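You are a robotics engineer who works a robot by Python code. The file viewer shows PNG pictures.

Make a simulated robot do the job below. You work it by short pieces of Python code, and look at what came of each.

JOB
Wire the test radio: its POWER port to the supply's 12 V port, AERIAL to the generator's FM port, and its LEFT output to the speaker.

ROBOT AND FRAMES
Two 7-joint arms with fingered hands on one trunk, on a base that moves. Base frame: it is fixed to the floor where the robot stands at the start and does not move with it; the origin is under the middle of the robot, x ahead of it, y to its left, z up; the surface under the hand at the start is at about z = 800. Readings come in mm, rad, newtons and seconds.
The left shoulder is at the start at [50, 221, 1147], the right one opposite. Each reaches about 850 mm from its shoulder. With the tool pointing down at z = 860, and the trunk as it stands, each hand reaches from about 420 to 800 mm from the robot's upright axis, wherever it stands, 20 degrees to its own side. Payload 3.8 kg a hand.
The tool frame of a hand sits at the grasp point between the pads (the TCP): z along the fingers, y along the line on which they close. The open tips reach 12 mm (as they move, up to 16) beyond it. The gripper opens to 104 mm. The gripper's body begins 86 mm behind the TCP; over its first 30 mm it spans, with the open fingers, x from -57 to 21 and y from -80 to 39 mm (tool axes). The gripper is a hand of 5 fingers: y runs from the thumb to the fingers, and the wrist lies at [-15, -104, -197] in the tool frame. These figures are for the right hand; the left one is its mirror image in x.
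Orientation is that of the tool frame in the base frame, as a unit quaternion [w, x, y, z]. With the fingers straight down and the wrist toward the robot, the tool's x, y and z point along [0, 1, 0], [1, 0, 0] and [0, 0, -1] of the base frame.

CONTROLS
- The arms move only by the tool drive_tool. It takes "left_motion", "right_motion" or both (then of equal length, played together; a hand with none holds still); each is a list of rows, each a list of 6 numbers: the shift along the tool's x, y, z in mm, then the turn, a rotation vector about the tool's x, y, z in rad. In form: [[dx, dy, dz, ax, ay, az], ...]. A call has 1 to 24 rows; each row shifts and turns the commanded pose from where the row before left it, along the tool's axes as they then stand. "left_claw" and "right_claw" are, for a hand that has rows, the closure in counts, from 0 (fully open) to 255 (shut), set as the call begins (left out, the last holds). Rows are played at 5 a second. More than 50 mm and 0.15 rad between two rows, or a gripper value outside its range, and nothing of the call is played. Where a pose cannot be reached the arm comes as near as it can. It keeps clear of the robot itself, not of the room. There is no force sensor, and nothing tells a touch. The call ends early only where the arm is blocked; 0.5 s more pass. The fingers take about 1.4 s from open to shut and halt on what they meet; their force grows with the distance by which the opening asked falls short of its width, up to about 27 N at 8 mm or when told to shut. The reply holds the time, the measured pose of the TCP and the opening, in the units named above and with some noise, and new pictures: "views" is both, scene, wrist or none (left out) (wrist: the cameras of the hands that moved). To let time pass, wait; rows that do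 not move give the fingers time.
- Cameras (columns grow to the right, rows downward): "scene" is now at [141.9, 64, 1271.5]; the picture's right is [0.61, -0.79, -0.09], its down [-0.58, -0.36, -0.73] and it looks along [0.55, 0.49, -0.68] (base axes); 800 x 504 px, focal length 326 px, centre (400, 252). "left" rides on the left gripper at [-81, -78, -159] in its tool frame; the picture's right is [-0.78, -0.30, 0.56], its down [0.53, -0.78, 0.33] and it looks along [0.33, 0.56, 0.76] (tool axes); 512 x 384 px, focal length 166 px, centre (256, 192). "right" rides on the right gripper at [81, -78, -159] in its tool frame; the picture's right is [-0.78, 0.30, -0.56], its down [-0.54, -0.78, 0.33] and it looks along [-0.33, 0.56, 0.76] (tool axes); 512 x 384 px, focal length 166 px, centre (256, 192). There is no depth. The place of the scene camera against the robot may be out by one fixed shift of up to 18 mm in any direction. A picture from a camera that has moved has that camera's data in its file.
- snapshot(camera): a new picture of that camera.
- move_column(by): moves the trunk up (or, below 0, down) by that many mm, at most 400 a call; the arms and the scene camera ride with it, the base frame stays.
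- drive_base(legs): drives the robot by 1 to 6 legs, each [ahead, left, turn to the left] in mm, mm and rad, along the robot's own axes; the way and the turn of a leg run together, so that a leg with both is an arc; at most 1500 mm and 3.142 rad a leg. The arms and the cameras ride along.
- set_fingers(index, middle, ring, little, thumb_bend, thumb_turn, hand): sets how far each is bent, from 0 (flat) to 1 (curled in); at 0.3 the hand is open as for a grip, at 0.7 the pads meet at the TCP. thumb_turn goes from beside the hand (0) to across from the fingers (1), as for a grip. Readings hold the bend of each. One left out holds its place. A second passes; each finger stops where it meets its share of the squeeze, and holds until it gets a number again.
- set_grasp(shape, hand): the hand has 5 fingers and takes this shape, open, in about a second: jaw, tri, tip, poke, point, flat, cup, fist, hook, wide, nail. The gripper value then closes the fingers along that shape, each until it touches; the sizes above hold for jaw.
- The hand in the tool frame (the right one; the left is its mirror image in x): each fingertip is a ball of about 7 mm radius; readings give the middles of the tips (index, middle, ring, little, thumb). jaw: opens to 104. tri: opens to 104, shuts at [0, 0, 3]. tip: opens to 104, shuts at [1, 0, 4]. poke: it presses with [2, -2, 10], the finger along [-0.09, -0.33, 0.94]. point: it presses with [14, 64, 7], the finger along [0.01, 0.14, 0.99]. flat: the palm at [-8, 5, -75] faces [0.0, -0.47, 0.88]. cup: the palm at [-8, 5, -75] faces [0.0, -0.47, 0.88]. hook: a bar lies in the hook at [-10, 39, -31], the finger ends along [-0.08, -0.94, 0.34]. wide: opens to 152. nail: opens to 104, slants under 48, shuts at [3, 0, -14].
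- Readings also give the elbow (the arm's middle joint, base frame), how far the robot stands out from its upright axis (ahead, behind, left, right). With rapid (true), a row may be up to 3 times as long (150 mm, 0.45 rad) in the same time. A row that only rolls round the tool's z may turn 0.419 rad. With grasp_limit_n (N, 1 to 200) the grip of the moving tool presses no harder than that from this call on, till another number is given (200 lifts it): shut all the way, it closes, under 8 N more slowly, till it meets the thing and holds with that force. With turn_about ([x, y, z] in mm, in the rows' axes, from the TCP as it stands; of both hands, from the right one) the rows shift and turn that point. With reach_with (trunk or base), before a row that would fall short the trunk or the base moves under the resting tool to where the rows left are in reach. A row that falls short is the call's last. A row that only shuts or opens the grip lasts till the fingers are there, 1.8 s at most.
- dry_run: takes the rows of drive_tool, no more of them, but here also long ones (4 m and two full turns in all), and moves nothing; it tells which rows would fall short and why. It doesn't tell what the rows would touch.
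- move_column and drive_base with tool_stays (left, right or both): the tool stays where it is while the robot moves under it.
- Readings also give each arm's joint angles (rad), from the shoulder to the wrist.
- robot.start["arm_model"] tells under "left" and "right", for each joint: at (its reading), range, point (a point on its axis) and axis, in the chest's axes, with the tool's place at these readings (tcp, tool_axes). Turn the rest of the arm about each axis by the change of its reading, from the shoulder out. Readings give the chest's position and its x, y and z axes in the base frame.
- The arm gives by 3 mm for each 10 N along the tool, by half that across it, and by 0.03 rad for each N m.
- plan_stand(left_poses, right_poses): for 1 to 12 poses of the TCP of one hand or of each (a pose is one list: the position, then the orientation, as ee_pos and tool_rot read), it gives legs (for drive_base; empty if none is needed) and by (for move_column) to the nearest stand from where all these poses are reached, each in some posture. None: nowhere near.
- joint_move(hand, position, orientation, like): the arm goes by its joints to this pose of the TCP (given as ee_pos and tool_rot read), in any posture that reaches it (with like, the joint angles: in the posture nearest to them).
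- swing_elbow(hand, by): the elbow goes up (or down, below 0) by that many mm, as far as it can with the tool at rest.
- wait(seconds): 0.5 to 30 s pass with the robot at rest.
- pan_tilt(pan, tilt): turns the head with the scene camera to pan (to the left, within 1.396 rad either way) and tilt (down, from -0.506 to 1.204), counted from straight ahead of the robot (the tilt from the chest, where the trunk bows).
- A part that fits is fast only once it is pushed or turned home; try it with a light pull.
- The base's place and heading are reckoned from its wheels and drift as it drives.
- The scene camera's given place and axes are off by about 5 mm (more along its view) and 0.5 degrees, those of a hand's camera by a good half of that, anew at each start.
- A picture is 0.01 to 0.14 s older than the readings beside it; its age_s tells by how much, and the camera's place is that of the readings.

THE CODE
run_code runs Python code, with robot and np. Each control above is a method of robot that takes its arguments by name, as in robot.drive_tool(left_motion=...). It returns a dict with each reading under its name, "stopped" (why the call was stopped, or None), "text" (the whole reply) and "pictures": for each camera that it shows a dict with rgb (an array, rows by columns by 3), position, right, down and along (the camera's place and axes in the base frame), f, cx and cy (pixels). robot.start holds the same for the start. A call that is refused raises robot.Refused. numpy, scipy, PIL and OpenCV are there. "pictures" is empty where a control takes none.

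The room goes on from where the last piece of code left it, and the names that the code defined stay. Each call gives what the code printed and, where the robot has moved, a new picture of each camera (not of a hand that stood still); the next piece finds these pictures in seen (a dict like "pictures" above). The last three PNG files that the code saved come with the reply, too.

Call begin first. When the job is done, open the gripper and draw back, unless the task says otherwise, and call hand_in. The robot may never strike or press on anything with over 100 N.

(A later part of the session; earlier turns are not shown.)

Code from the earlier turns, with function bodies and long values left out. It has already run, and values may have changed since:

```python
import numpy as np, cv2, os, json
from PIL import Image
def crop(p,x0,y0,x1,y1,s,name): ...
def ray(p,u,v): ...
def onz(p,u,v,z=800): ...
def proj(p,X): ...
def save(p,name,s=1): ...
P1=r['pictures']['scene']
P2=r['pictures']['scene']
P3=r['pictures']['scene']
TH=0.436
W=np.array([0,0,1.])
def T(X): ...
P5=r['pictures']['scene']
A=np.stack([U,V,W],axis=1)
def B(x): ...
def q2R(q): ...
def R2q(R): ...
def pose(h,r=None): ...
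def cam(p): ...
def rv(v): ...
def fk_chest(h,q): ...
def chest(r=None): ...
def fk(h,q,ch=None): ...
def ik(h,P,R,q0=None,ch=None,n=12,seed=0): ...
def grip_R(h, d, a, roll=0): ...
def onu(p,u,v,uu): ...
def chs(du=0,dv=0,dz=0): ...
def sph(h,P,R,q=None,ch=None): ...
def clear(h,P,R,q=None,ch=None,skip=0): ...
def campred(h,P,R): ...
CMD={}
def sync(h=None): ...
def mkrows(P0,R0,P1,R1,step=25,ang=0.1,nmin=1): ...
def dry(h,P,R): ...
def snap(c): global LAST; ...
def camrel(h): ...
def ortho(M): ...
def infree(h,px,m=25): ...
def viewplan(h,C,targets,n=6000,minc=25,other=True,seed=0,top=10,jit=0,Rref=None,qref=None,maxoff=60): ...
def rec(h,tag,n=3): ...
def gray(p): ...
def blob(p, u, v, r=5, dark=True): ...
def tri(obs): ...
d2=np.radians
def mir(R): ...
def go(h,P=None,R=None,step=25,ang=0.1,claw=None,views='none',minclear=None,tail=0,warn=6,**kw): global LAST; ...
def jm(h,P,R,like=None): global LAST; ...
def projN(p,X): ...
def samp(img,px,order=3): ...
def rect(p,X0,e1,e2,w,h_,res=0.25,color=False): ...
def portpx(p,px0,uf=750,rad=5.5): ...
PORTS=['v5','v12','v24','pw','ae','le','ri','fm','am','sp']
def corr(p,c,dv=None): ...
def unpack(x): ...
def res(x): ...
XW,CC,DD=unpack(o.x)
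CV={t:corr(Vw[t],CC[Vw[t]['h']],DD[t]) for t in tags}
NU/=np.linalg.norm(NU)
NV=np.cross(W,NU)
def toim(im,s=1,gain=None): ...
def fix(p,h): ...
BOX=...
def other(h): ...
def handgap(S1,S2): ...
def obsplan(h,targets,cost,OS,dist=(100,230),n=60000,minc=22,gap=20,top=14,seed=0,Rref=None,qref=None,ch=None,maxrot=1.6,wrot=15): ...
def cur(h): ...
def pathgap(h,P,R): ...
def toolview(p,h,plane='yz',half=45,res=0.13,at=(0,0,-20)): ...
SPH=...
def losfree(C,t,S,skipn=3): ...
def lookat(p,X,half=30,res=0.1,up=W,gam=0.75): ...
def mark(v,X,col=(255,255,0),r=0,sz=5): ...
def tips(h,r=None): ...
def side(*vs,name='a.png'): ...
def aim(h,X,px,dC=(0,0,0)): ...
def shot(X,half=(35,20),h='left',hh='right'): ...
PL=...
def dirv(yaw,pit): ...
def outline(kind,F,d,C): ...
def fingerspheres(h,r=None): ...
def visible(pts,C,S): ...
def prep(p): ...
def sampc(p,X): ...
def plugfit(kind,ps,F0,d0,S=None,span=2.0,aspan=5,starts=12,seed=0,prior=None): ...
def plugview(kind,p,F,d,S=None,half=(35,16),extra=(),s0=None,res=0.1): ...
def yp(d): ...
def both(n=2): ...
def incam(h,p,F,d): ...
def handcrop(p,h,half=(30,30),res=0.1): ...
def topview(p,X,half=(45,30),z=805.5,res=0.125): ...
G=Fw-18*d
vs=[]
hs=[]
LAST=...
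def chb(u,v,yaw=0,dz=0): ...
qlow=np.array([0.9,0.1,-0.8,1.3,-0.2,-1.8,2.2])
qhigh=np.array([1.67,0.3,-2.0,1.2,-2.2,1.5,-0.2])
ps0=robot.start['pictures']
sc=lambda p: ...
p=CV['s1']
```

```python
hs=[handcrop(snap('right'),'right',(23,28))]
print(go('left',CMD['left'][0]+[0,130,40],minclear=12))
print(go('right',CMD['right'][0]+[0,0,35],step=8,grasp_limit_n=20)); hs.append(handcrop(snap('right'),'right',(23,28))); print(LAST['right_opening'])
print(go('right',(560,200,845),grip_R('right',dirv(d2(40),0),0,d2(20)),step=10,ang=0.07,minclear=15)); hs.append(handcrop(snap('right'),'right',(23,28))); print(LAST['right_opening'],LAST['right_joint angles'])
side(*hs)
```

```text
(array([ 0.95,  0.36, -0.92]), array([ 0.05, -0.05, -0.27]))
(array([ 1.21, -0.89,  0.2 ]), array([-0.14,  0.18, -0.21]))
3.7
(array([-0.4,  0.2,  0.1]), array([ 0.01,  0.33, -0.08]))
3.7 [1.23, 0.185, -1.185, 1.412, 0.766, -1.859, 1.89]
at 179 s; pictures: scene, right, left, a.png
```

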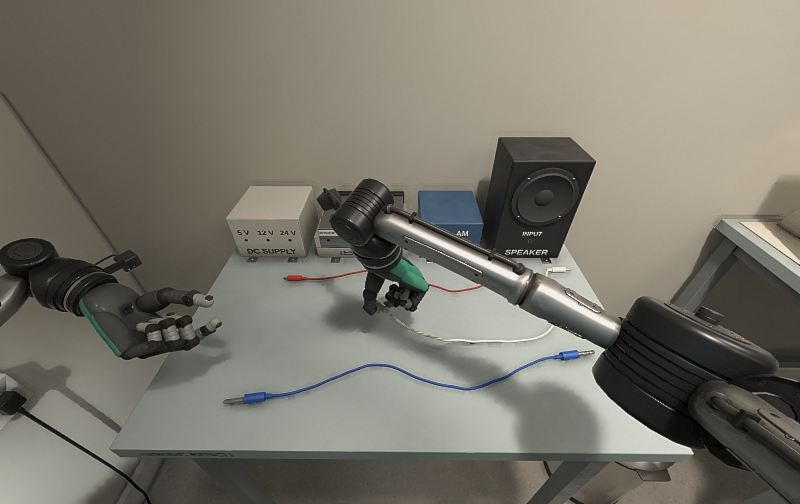

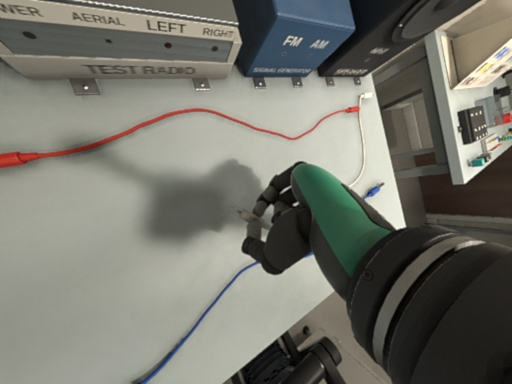

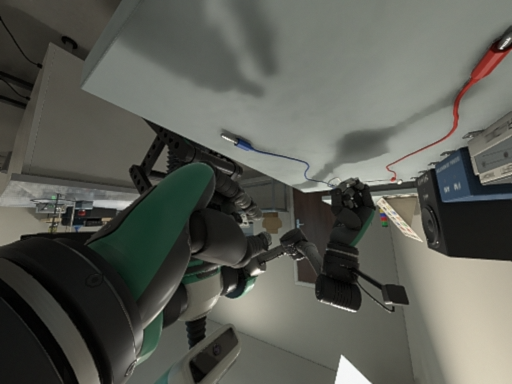

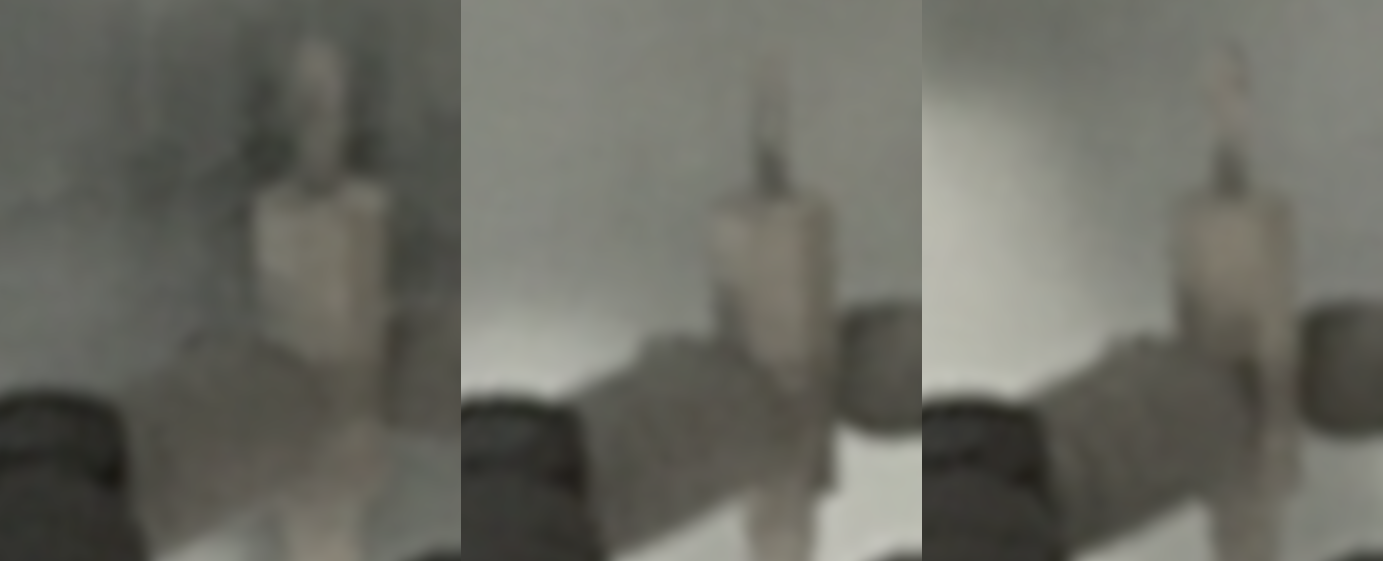

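```python
print(go('right',(560,250,835),grip_R('right',dirv(d2(90),0),0,0),step=8,ang=0.06,minclear=15)); print(LAST['right_opening'],LAST['right_joint angles'])
def tablemap(p,name='a.png',z=804):
    v=topview(p,(580,165),(400,220),z=z,res=0.6)
    im,a,b=rect(p,(580,165,z),(0,-1,0),(-1,0,0),400,220,0.6,True); im=toim(im)
    for vv in range(-200,560,50):
        j=int((565-vv)/0.6); cv2.line(im,(j,0),(j,8),(255,255,0),1); cv2.putText(im,str(vv),(j-14,22),0,0.4,(255,255,0),1)
    for uu in range(400,800,50):
        j=int((800-uu)/0.6); cv2.line(im,(0,j),(8,j),(255,255,0),1); cv2.putText(im,str(uu),(10,j+4),0,0.4,(255,255,0),1)
    Image.fromarray(im).save(name)
tablemap(fix(rec('scene','t'),'scene'))
```

```text
(array([-0.11,  1.26,  0.1 ]), array([-0.16,  0.04, -0.07]))
3.7 [1.325, 0.253, -1.482, 1.634, 0.565, -1.457, 1.393]
at 183 s; pictures: scene, right, a.png
```

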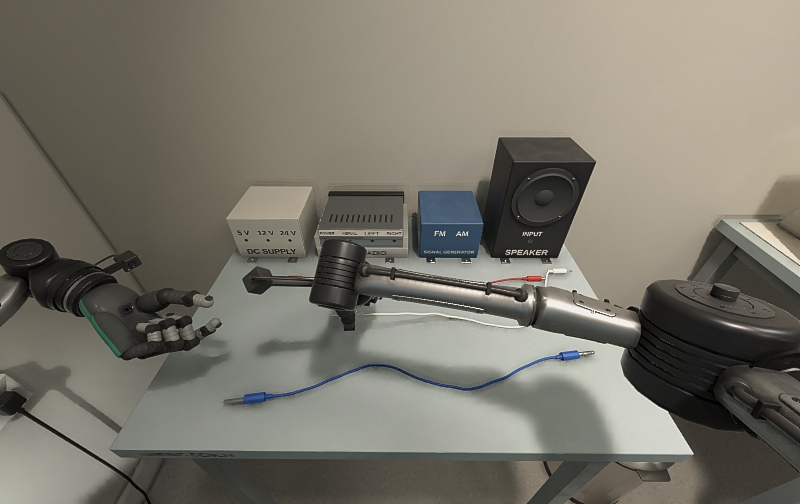

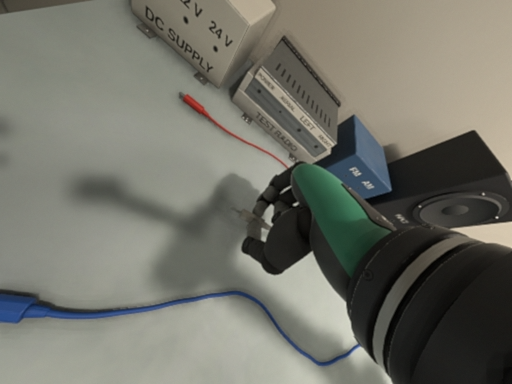

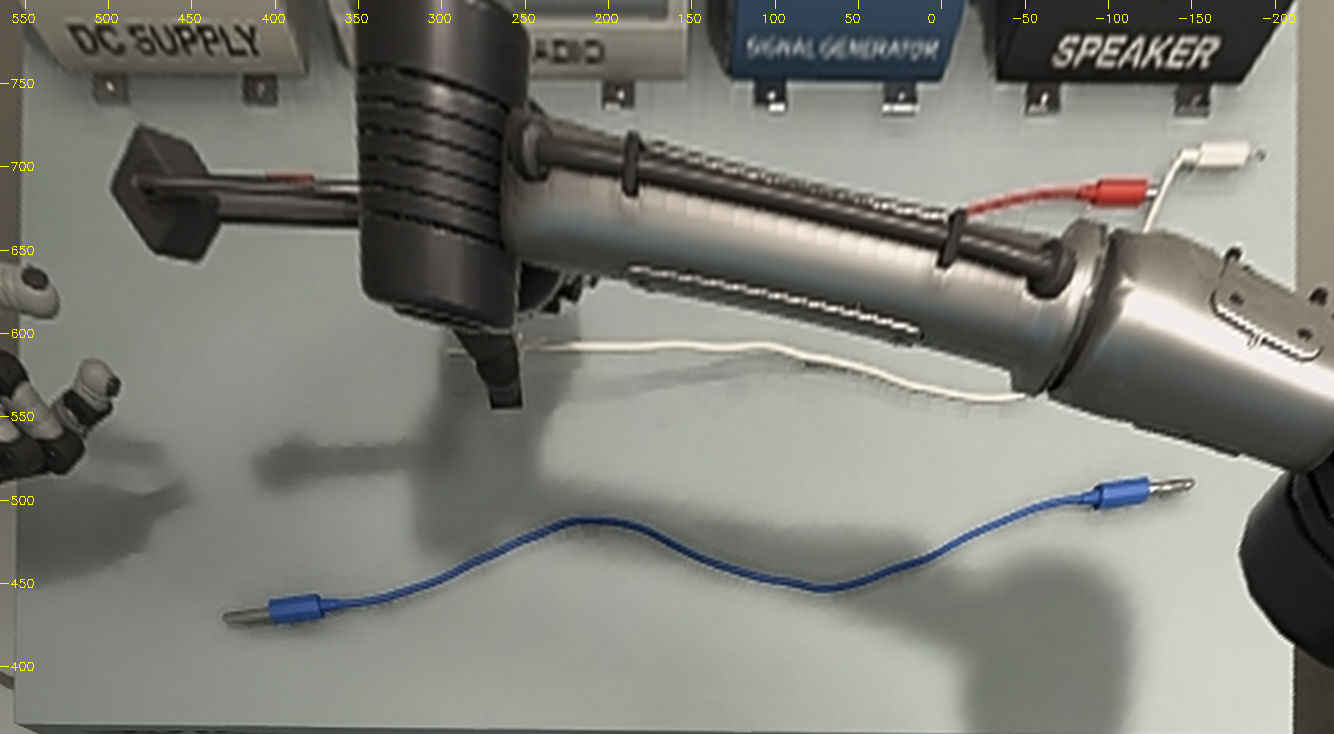

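```python
print(go('left',CMD['left'][0]+[-20,110,40],minclear=12))
print(go('right',(560,400,835),step=10,minclear=15)); print(LAST['right_opening'],LAST['right_joint angles'])
tablemap(fix(rec('scene','t'),'scene'))
```

```text
(array([-2.17,  0.09, -0.52]), array([ 0.  , -0.06, -0.42]))
(array([-0.56,  0.18, -0.1 ]), array([-0.25, -0.03, -0.07]))
3.5 [1.342, -0.283, -1.482, 1.044, 0.534, -1.407, 1.37]
at 188 s; pictures: scene, right, left, a.png
```

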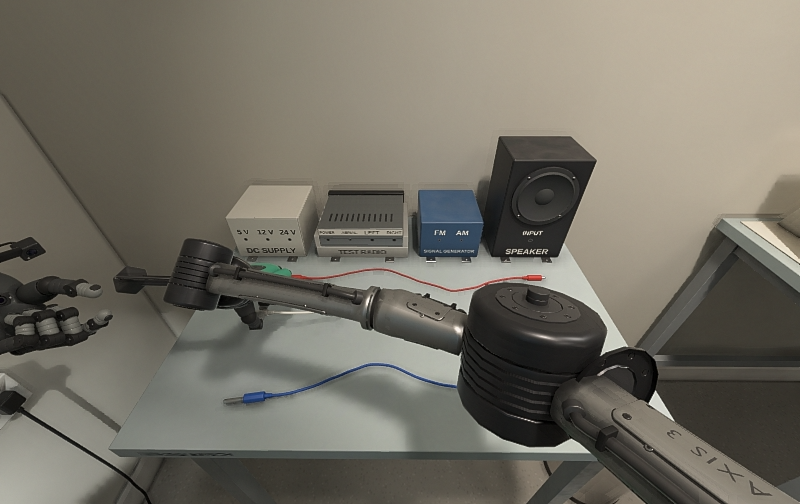

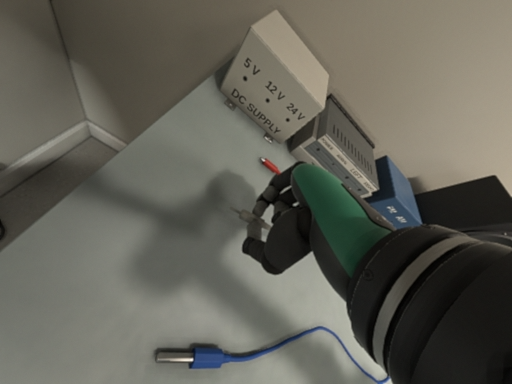

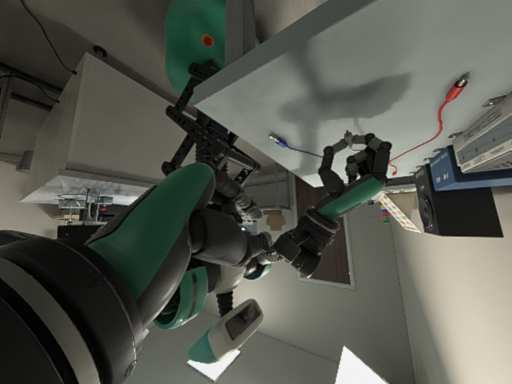

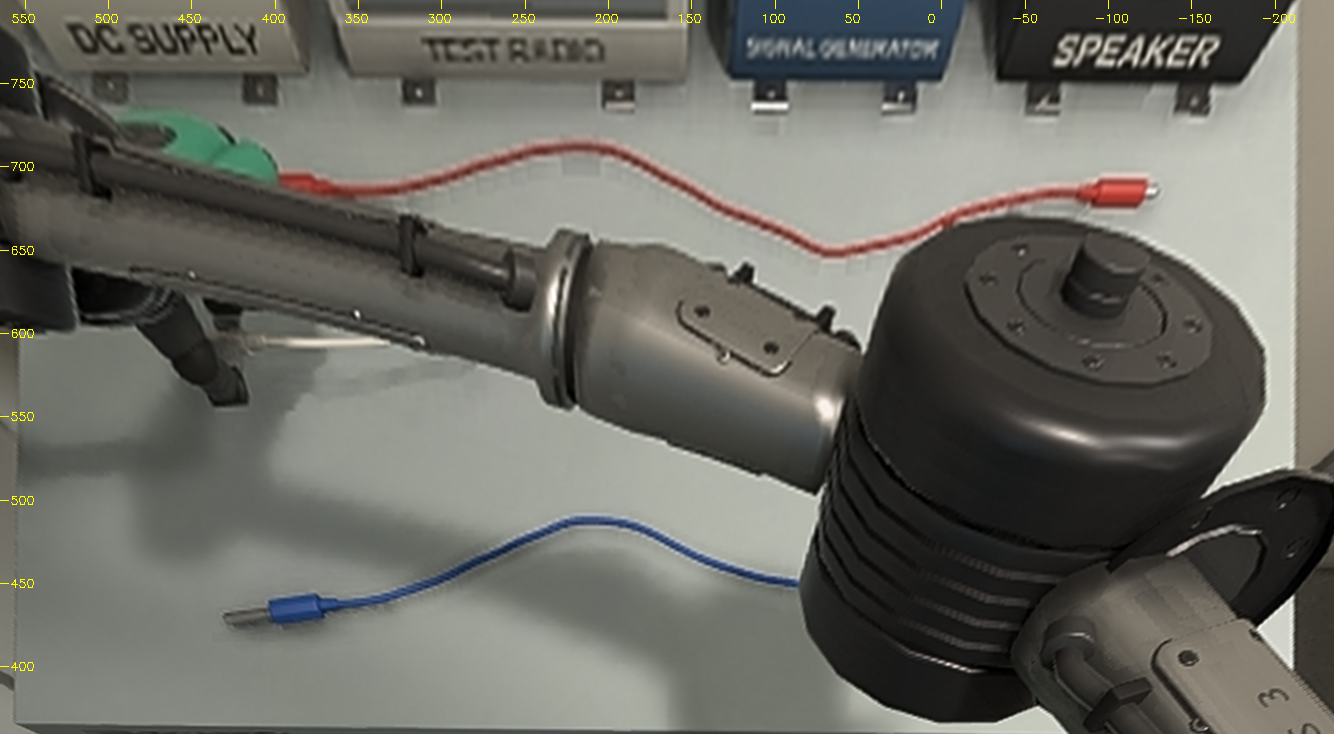

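```python
print(go('right',(590,310,940),grip_R('right',dirv(d2(60),0),0,d2(15)),step=10,ang=0.06,minclear=15)); print(LAST['right_opening'],LAST['right_joint angles'])
print(go('right',(600,215,830),grip_R('right',dirv(d2(55),0),0,0),step=10,ang=0.06,minclear=12)); print(LAST['right_opening'],LAST['right_joint angles'])
tablemap(fix(rec('scene','t'),'scene'))
```

```text
(array([1.1 , 0.19, 1.6 ]), array([-0.18,  0.43, -0.17]))
3.5 [1.672, -0.154, -1.47, 0.979, 1.098, -1.67, 1.62]
(array([ 0.65, -1.05,  0.8 ]), array([-0.17,  0.19,  0.04]))
3.6 [1.557, 0.094, -1.73, 1.332, 0.848, -1.587, 1.925]
at 195 s; pictures: scene, right, a.png
```

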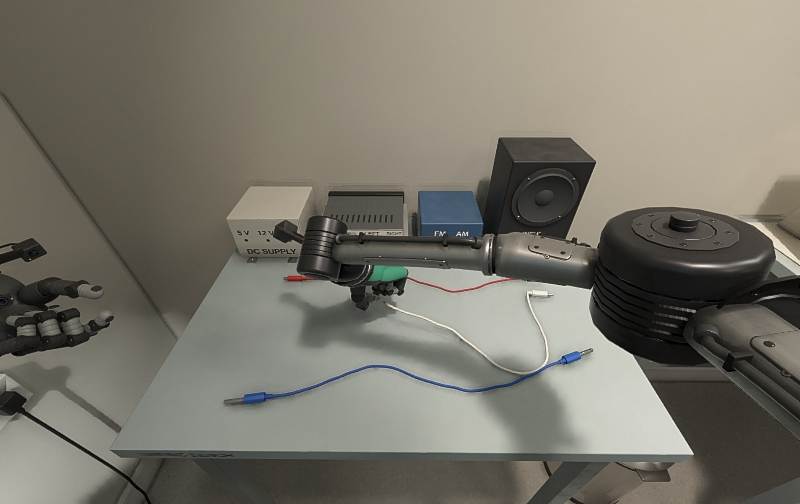

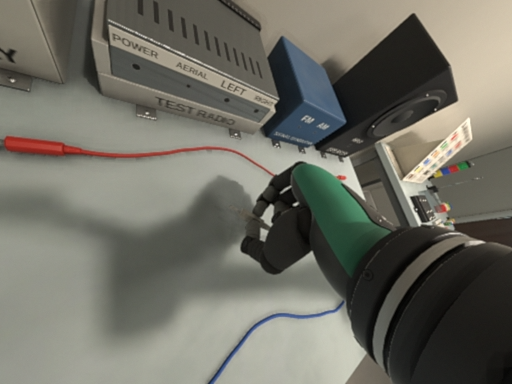

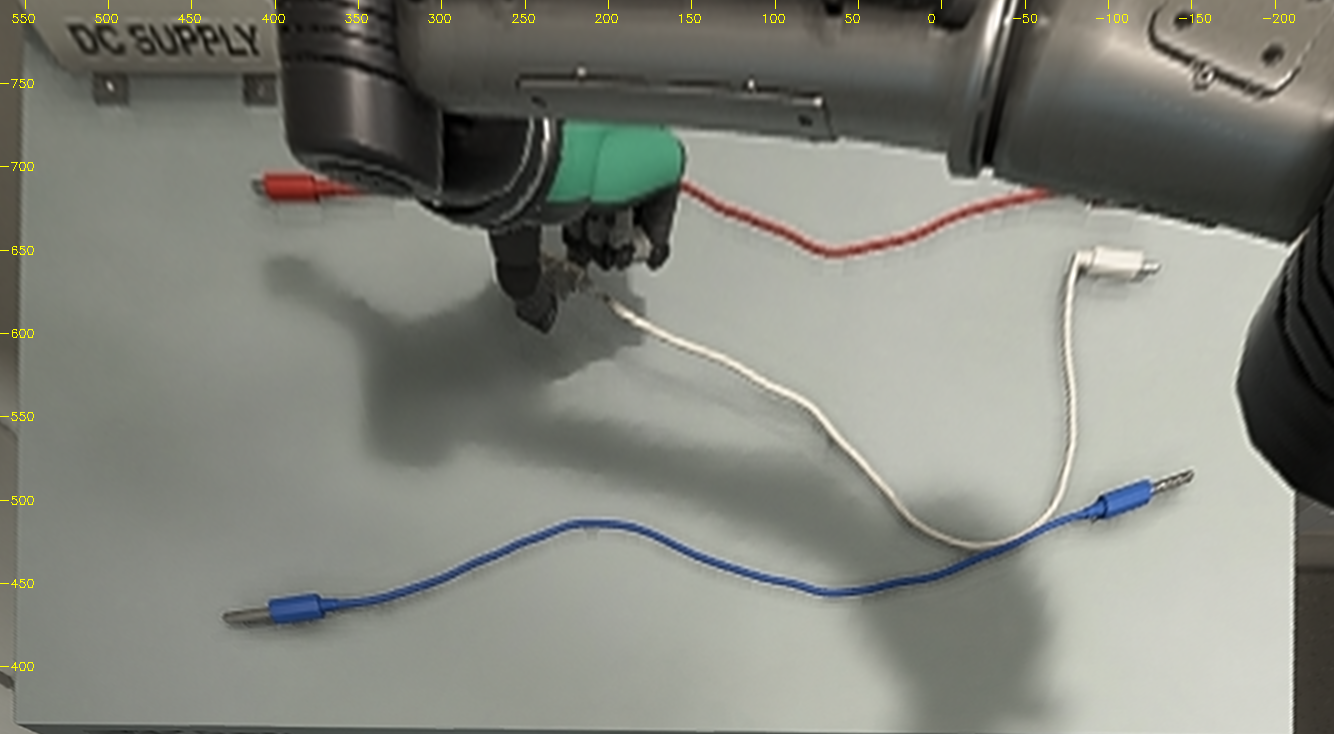

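```python
print(go('right',(600,215,796.5),step=8))
print(go('right',claw=195,tail=2),LAST['right_opening'])
print(go('right',(600,215,860),step=10))
pr=fix(rec('right','t'),'right'); side(topview(pr,(600,220)))
for rel,bu,yaw,dz in [(-150,125,0,0),(-150,125,0,-100),(-80,125,0,-100),(0,110,20,-100),(100,110,30,-100),(150,100,40,-100),(-50,100,20,-100)]:
    for roll in (25,35):
        R=grip_R('right',(1,0,0),0,d2(roll)); P=np.array([735,454,851])-R@np.array([3.5,-2,-11]); ch=chb(bu,454-rel,d2(yaw),dz)
        o=ik('right',P,R,q0=np.array([1.3,0,-1.2,1,0.6,-1.7,1.9]),ch=ch)[0]; print(rel,bu,yaw,dz,roll,' | e%.0f m%.2f %s'%(o[0],o[1],o[2]),o[3])
```

```text
(array([-1.97,  1.38,  1.  ]), array([-0.31,  0.27,  0.04]))
(array([-1.43,  1.36,  0.8 ]), array([-0.31,  0.27,  0.04])) 24.5
(array([-2.  ,  0.85,  1.7 ]), array([-0.31,  0.27,  0.04]))
-150 125 0 0 25  | e0 m0.38 [ 1.51  0.45 -1.49  1.15  1.25 -1.62  2.27] [ 447.17  281.17 1094.15]
-150 125 0 0 35  | e0 m0.41 [ 1.39  0.52 -1.29  1.18  1.24 -1.59  2.19] [ 433.62  262.65 1070.54]
-150 125 0 -100 25  | e0 m0.30 [ 1.78  0.48 -1.63  1.19  1.48 -1.7   2.28] [ 449.5   275.33 1062.8 ]
-150 125 0 -100 35  | e0 m0.36 [ 1.7   0.56 -1.51  1.22  1.52 -1.64  2.23] [ 440.03  252.84 1046.41]
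-80 125 0 -100 25  | e0 m0.29 [ 1.77  0.29 -1.63  1.09  1.49 -1.71  2.35] [ 464.39  256.22 1063.01]
-80 125 0 -100 35  | e0 m0.36 [ 1.71  0.39 -1.51  1.15  1.52 -1.64  2.33] [ 457.8   227.85 1047.04]
0 110 20 -100 25  | e0 m0.28 [ 1.81  0.66 -1.67  1.34  1.55 -1.73  2.59] [ 520.77  203.31 1068.18]
0 110 20 -100 35  | e0 m0.36 [ 1.71  0.77 -1.52  1.41  1.54 -1.65  2.56] [ 513.27  172.37 1047.27]
100 110 30 -100 25  | e0 m0.27 [ 1.81  0.65 -1.68  1.29  1.58 -1.74  2.72] [ 558.04  179.48 1068.85]
100 110 30 -100 35  | e0 m0.28 [ 1.66  0.77 -1.44  1.4   1.5  -1.68  2.72] [ 555.62  144.78 1037.46]
150 100 40 -100 25  | e0 m0.22 [ 1.81  0.79 -1.67  1.31  1.57 -1.75  2.78] [ 574.82  170.83 1065.24]
150 100 40 -100 35  | e0 m0.23 [ 1.5   0.88 -1.21  1.43  1.39 -1.77  2.77] [ 572.03  139.34 1012.51]
-50 100 20 -100 25  | e0 m0.28 [ 1.8   0.78 -1.65  1.38  1.51 -1.73  2.51] [ 501.48  218.67 1064.02]
-50 100 20 -100 35  | e0 m0.35 [ 1.69  0.88 -1.5   1.44  1.53 -1.65  2.48] [ 491.18  191.53 1044.78]
at 200 s; pictures: scene, right, a.png
```

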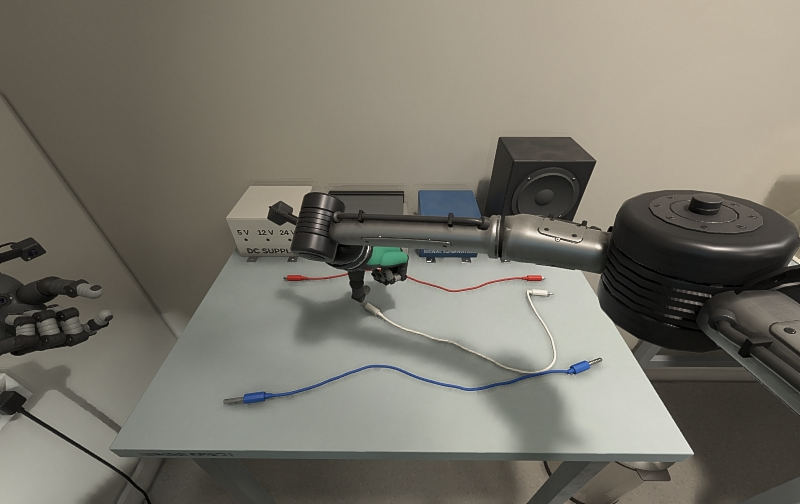

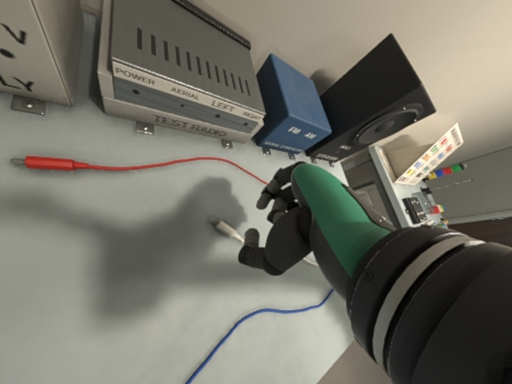

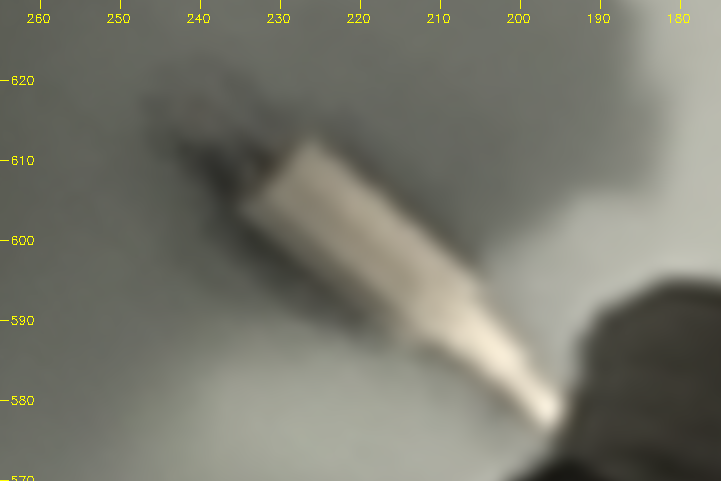

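```python
Ls=[]
for t,(u,v) in [('v1',(184.7,50)),('v2',(179,50)),('v3',(208.7,50)),('v4',(216.5,50)),('v7',(130,0)),('v5',(297,0))]:
    p=CV[t]; dd=ray(p,u,v)[:2]; dd/=np.linalg.norm(dd); n_=np.array([-dd[1],dd[0]]); Ls.append(np.r_[n_,n_@p['position'][:2]])
Ls=np.array(Ls); print('corner',np.linalg.lstsq(Ls[:,:2],Ls[:,2],rcond=None)[0])
print(tri([(CV['v5'],np.array([151,135.])),(CV['s1'],np.array([10,402.]))]))
print(LAST['left_joint angles'],CMD['left'][0],fk('left',LAST['left_joint angles'])[2][3::2])
PORT={n:XW[n].copy() for n in PORTS}
def insR(h,roll,a=0): return grip_R(h,NU,a,d2(roll)*(1 if h=='right' else -1))
def insP(h,R,tip,kind,back=21):
    g=np.array([3.5*(1 if h=='right' else -1),-2,-11]); return np.array(tip)-NU*(PL[kind]['pin']+back)-R@g
def azel(d,sg=1): # view direction -> azimuth from face normal (positive: camera on the left), elevation
    return np.degrees(np.arctan2(-d[1],d[0]))*sg,np.degrees(np.arcsin(-d[2]))
def mkcost(az,el):
    w=np.array([np.cos(d2(az))*np.cos(d2(el)),-np.sin(d2(az))*np.cos(d2(el)),-np.sin(d2(el))])
    return lambda C,d,D: D*0.25+120*np.arccos(np.clip(d@w,-1,1))
SPH_TIP=SPH.copy()
SPH=np.array([[3,0,-13,9],[3,14,-14,9],[3,-15,-15,9],[4,32,-19,11],[8,42,-42,13],[10,45,-72,14],[-12,5,-33,10],[-28,3,-37,10],[-43,0,-42,10],[-12,33,-35,12],[-30,30,-40,12],[-47,25,-47,12],[-15,0,-55,12],[-35,-5,-62,12],[2,-29,-17,9],[2,-44,-20,12],[2,-44,-42,13],[2,-42,-62,20],[-2,-40,-85,24],[-20,10,-90,42],[-20,-30,-120,43],[-15,-70,-160,48],[-15,-104,-197,60],[85,-84,-168,32],[45,-85,-170,25]],float)
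for bu,bv,yaw in [(105,400,25),(110,450,12)]:
    ch=chb(bu,bv,d2(yaw)); R=insR('right',30); P=insP('right',R,PORT['v12'],'red')
    o=ik('right',P,R,q0=np.array([1.3,0,-1.2,1,0.6,-1.7,1.9]),ch=ch)[0]; print(bu,bv,yaw,o,clear('right',P+9*NU,R,o[2],ch))
    OS=[sph('right',P,R,o[2],ch),sph('right',P-40*NU,R,o[2],ch)]
    for az,el in ((60,15),(70,55)):
        rr=obsplan('left',[PORT['v12'],PORT['v12']-45*NU],mkcost(az,el),OS,ch=ch,Rref=grip_R('left',(0.7,-0.7,0),d2(55)),qref=np.array([0.5,0.4,-0.3,1.6,0.3,-1.2,1.6]),maxrot=2.2,wrot=5,n=80000,dist=(90,260))
        print([(np.round(azel((PORT['v12']-r_[4])/np.linalg.norm(PORT['v12']-r_[4]))),round(np.linalg.norm(PORT['v12']-r_[4])),fk('left',r_[3],ch)[2][3].round()) for r_ in rr])
```

```text
corner [931.63 988.6 ]
(array([513.95, 956.32, 628.04]), [array([ 0.03, -0.15]), array([0.26, 0.17])])
[0.567, 1.105, -0.271, 1.232, 2.299, -2.005, 1.948] [466.66 536.55 975.32] [array([ 175.43,  666.25, 1033.36]), array([ 493.46,  751.73, 1031.16])]
105 400 25 (np.float64(0.03690200343604716), np.float64(0.3357009859898874), array([ 1.38,  0.68, -1.31,  1.35,  1.25, -1.67,  2.66]), array([ 526.08,  175.22, 1073.95])) (0.0, 'sup', 5)
cost 69 P [582. 472. 919.] z [ 0.16 -0.91  0.38] cam [642. 649. 912.] px [398. 102.] rot 1.96 [ 0.79  0.16 -0.7   1.26  1.81 -1.4   1.93]
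cost 69 P [638. 606. 741.] z [-0.1 -0.8 -0.6] cam [629. 669. 917.] px [463. 109.] rot 0.73 [ 0.85  0.17 -0.69  0.99  1.13 -1.06  0.58]
cost 72 P [797. 615. 841.] z [ 0.6  -0.72 -0.34] cam [636. 653. 930.] px [418. 290.] rot 0.55 [ 1.11 -0.05 -1.09  0.38  0.12  0.46  1.71]
cost 74 P [617. 465. 946.] z [ 0.39 -0.79  0.47] cam [635. 648. 908.] px [358. 111.] rot 2.13 [ 0.71  0.11 -0.63  1.34  1.78 -1.21  2.13]
[(array([60., 15.]), 234, array([223., 730., 928.])), (array([60., 15.]), 258, array([234., 736., 941.])), (array([59., 19.]), 245, array([300., 688., 994.])), (array([58., 14.]), 235, array([213., 711., 913.]))]
cost 56 P [734. 588. 823.] z [ 0.13 -0.44 -0.89] cam [ 711.  562. 1007.] px [420. 253.] rot 0.57 [ 1.19  0.01 -1.06  0.96  0.61 -1.1   1.31]
cost 67 P [636. 513. 862.] z [-0.44 -0.78 -0.45] cam [ 706.  579. 1023.] px [309. 120.] rot 1.13 [ 1.27 -0.05 -0.97  0.7   1.42 -1.46  0.82]
cost 68 P [605. 463. 870.] z [-0.43 -0.89 -0.14] cam [710. 567. 985.] px [310.  72.] rot 1.38 [ 1.21 -0.08 -0.97  0.69  1.61 -1.54  1.08]
cost 68 P [581. 498. 930.] z [-0.53 -0.82 -0.22] cam [ 710.  573. 1044.] px [326.  43.] rot 1.48 [ 1.4  -0.01 -1.15  0.76  1.76 -1.74  1.26]
[(array([67., 53.]), 194, array([ 305.,  710., 1013.])), (array([68., 52.]), 218, array([ 320.,  700., 1038.])), (array([68., 48.]), 181, array([ 316.,  689., 1022.])), (array([69., 57.]), 230, array([ 326.,  714., 1069.]))]
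110 450 12 (np.float64(0.011363400304905666), np.float64(0.33314334060311723), array([ 1.41,  0.44, -1.32,  1.19,  1.2 , -1.67,  2.51]), array([ 487.52,  204.74, 1070.99])) (0.0, 'sup', 5)
cost 65 P [762. 597. 746.] z [ 0.15 -0.64 -0.75] cam [657. 638. 895.] px [418. 114.] rot 0.84 [ 0.83  0.11 -0.46  0.81  1.3  -0.66 -0.34]
cost 69 P [582. 472. 919.] z [ 0.16 -0.91  0.38] cam [642. 649. 912.] px [398. 102.] rot 1.96 [ 0.56  0.31 -0.53  1.57  1.71 -1.29  2.07]
cost 69 P [638. 606. 741.] z [-0.1 -0.8 -0.6] cam [629. 669. 917.] px [463. 109.] rot 0.73 [ 0.6   0.39 -0.56  1.39  1.02 -1.04  0.83]
cost 70 P [816. 587. 862.] z [ 0.61 -0.58 -0.54] cam [638. 628. 902.] px [398. 182.] rot 1.31 [ 1.02  0.24 -0.96  0.77 -0.17  0.5   1.17]
[(array([62., 12.]), 213, array([312., 738., 938.])), (array([60., 15.]), 234, array([235., 778., 899.])), (array([60., 15.]), 258, array([235., 801., 910.])), (array([56., 14.]), 216, array([334., 770., 975.]))]
cost 53 P [765. 576. 795.] z [-0.17 -0.33 -0.93] cam [730. 548. 978.] px [410. 172.] rot 1.01 [ 1.2   0.05 -0.89  0.74  0.85 -1.04  0.5 ]
cost 56 P [734. 588. 823.] z [ 0.13 -0.44 -0.89] cam [ 711.  562. 1007.] px [420. 253.] rot 0.57 [ 1.    0.23 -0.89  1.32  0.43 -1.28  1.47]
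cost 62 P [699. 577. 784.] z [-0.38 -0.42 -0.83] cam [743. 550. 965.] px [450. 157.] rot 1.05 [ 1.21  0.09 -1.    0.82  0.92 -1.38  0.95]
cost 63 P [721. 580. 760.] z [-0.3  -0.24 -0.92] cam [711. 535. 942.] px [426.  78.] rot 1.13 [ 1.15  0.08 -0.96  0.82  0.8  -1.18  0.57]
[(array([75., 52.]), 159, array([ 375.,  724., 1019.])), (array([67., 53.]), 194, array([331., 769., 971.])), (array([83., 49.]), 149, array([ 374.,  733., 1021.])), (array([61., 44.]), 129, array([ 366.,  729., 1004.]))]
at 200 s; pictures: none, as the robot has not moved
```

```python
BOX['lwall']=((-2000,980,0),(2000,1300,3000)); BOX['table']=((358,-214,770),(931,556,801))
def basepose():
    x,y,th=LAST['robot x, y, heading']; return np.r_[(A.T@np.array([x,y,0]))[:2],th-TH]
def base_to(u,v,yaw,stay='both'):
    global LAST
    b=basepose(); dd=np.array([u,v])-b[:2]; c,s=np.cos(b[2]),np.sin(b[2])
    legs=[]
    if np.linalg.norm(dd)>3: legs.append([float(c*dd[0]+s*dd[1]),float(-s*dd[0]+c*dd[1]),0.])
    if abs(d2(yaw)-b[2])>0.01: legs.append([0.,0.,float(d2(yaw)-b[2])])
    k=dict(legs=legs)
    if stay: k['tool_stays']=stay
    LAST=robot.drive_base(**k); print(LAST['stopped'],[(a,LAST[a]) for a in LAST if 'short' in a or 'reach' in a or 'bump' in a])
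    LAST=robot.wait(seconds=1); sync(); b=basepose()
    print('base',b[:2],np.degrees(b[2]),'L',CMD['left'][0],A.T@np.array(LAST['left_elbow']),'R',CMD['right'][0],A.T@np.array(LAST['right_elbow']))
rr=obsplan('left',[PORT['v12'],PORT['v12']-45*NU],mkcost(70,55),OS,ch=ch,Rref=grip_R('left',(0.7,-0.7,0),d2(55)),qref=np.array([0.5,0.4,-0.3,1.6,0.3,-1.2,1.6]),maxrot=2.2,wrot=5,n=80000,dist=(90,260))
Rlo=rr[1][2]
print(go('left',(620,600,930),Rlo,minclear=20)); print(LAST['left_joint angles'])
print(go('right',(640,330,880),grip_R('right',(0,1,0),0),minclear=20)); print(handgap(cur('left'),cur('right')))
base_to(70,330,5)
```

```text
cost 56 P [734. 588. 823.] z [ 0.13 -0.44 -0.89] cam [ 711.  562. 1007.] px [420. 253.] rot 0.57 [ 1.    0.23 -0.89  1.32  0.43 -1.28  1.47]
cost 66 P [639. 573. 842.] z [-0.65 -0.45 -0.61] cam [ 738.  559. 1001.] px [393.  83.] rot 1.35 [ 1.37  0.12 -1.16  0.77  1.35 -1.66  0.9 ]
cost 66 P [658. 599. 844.] z [-0.57 -0.37 -0.73] cam [ 715.  579. 1021.] px [374.  87.] rot 1.27 [ 1.31  0.23 -1.06  0.93  1.24 -1.55  0.69]
cost 67 P [636. 513. 862.] z [-0.44 -0.78 -0.45] cam [ 706.  579. 1023.] px [309. 120.] rot 1.13 [ 1.08  0.28 -0.88  1.19  1.36 -1.43  1.12]
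Traceback (most recent call last):
  File "code48", line 18, in <module>
    print(go('left',(620,600,930),Rlo,minclear=20)); print(LAST['left_joint angles'])
          ~~^^^^^^^^^^^^^^^^^^^^^^^^^^^^^^^^^^^^^^
  File "code20", line 14, in go
    raise Exception('dry: '+t[:400])
Exception: dry: left hand would fall short: row 8, 9, 10, 11, 12, 13, 14, 15 (row 8: joint 5, 6 at its end (1 is at the shoulder); short by 7.0 mm and 0.052 rad; the last pose is in reach with the trunk moved by -100.0 mm; with reach_with the robot looks for a place from which the rows are in reach)
left fingertips at the last pose, as now bent (base frame): [[313.0, 810.0, 915.0], [319.0, 842.0, 960.0], [308.0,
at 200 s; pictures: scene
```

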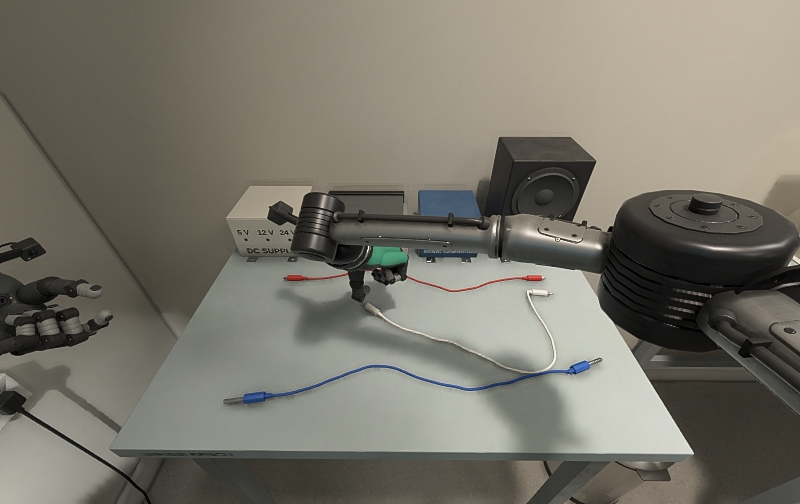

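```python
Rlo=rr[0][2]
print(go('left',(630,600,930),Rlo,minclear=20)); print(LAST['left_joint angles'])
print(pathgap('right',(630,300,880),grip_R('right',(0,1,0),0)))
print(go('right',(630,300,880),grip_R('right',(0,1,0),0),minclear=20)); print(handgap(cur('left'),cur('right')))
base_to(70,330,5)
```

```text
(array([ 0.62,  2.22, -2.3 ]), array([ 0.18,  0.02, -0.3 ]))
[0.902, 1.199, -0.632, 1.571, 1.133, -1.168, 1.145]
(np.float64(144.4590573404613), 65.5)
(array([-1.3 ,  1.16,  0.6 ]), array([-0.34,  0.33,  0.02]))
144.4590573404612
None []
base [ 76.99 336.68] 5.042028597151246 L [631.4  603.18 927.7 ] [ 238.88  791.9  1034.4 ] R [630.21 301.79 880.7 ] [ 405.24  -14.61 1134.9 ]
at 211 s; pictures: scene, right, left
```

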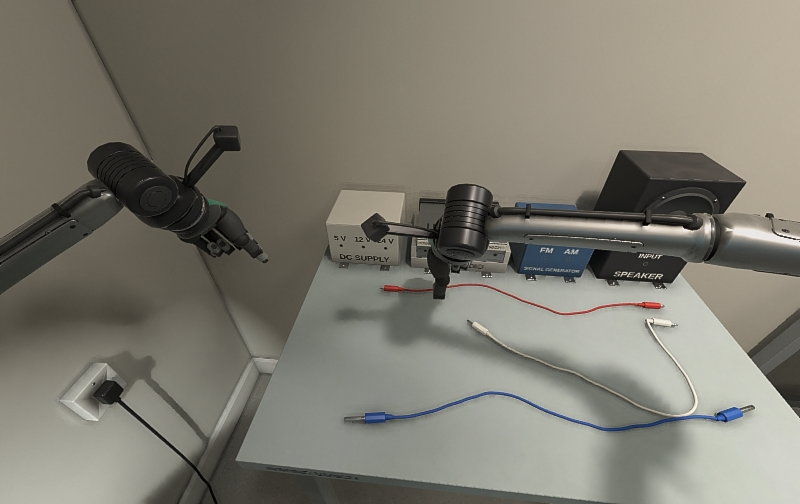

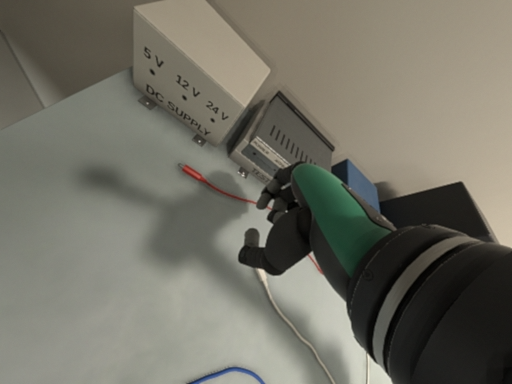

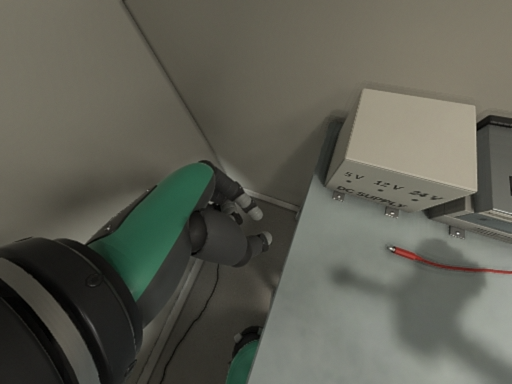

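```python
LAST=robot.swing_elbow(hand='left',by=-110); print(A.T@np.array(LAST['left_elbow']),LAST['left_joint angles'])
print(go('right',(640,370,880),minclear=20), handgap(cur('left'),cur('right')))
base_to(95,440,12)
print(LAST['left_joint angles'],LAST['right_joint angles'],LAST['stands out'])
r=robot.pan_tilt(pan=-0.45,tilt=0.6)
```

```text
[254.76 685.1  928.8 ] [0.661, 0.422, -0.175, 1.854, 0.421, -1.691, 1.094]
(array([-0.7 ,  1.02,  0.8 ]), array([-0.1 , -0.06,  0.  ])) 84.0656721422315
None []
base [ 89.74 435.33] 11.631043241155712 L [631.45 603.04 927.9 ] [274.14 736.86 924.8 ] R [639.1  370.12 880.5 ] [ 419.91   48.61 1137.8 ]
[0.759, 0.173, -0.471, 1.843, 0.243, -1.754, 1.248] [1.691, 0.96, -1.752, 2.042, 0.815, -1.265, 1.454] [601.0, 334.0, 336.0, 512.0]
at 220 s; pictures: scene, right
```

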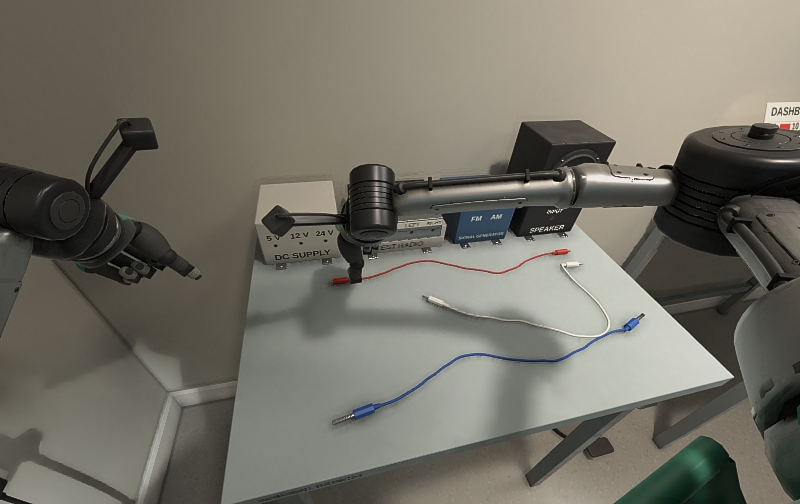

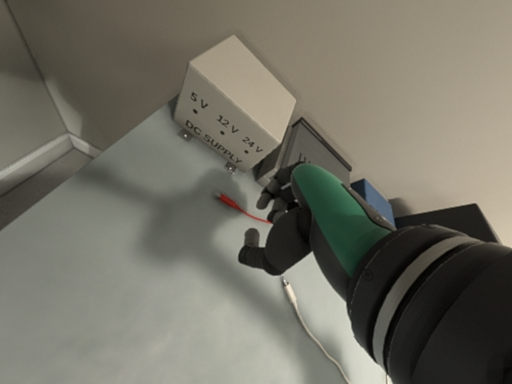

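```python
def uf(v): return 754.3+0.01235*(v-324.6)
def FP(v,z): return np.array([uf(v),v,z])
print([round(XW[n][0]-uf(XW[n][1]),2) for n in PORTS])
ims=[]
for t,v,hw in [('v3',454,80),('v1',320,45),('v2',254,110),('r2',64,70),('r4',-105,80)]:
    im,a,b=rect(CV[t],FP(v,851),-NV,-W,hw,55,0.25,True); im=toim(im)
    for vv in range(int(np.ceil((v-hw)/20))*20,int(v+hw),20):
        j=int((v+hw-vv)/.25); cv2.line(im,(j,0),(j,8),(255,255,0),1); cv2.putText(im,str(vv),(j-14,22),0,0.4,(255,255,0),1)
    for zz in range(800,900,20):
        j=int((906-zz)/.25); cv2.line(im,(0,j),(8,j),(255,255,0),1); cv2.putText(im,str(zz),(10,j+4),0,0.4,(255,255,0),1)
    ims.append(im)
r1=np.hstack([ims[0],ims[2]]); r2=np.hstack([ims[1],ims[3],ims[4]]); wd=max(r1.shape[1],r2.shape[1])
Image.fromarray(np.vstack([np.pad(x,((0,0),(0,wd-x.shape[1]),(0,0))) for x in (r1,r2)])).save('a.png')
```

```text
[np.float64(-0.63), np.float64(-0.27), np.float64(-0.17), np.float64(0.04), np.float64(-0.02), np.float64(-0.1), np.float64(-0.28), np.float64(-0.6), np.float64(-0.65), np.float64(-0.54)]
at 220 s; pictures: a.png
```

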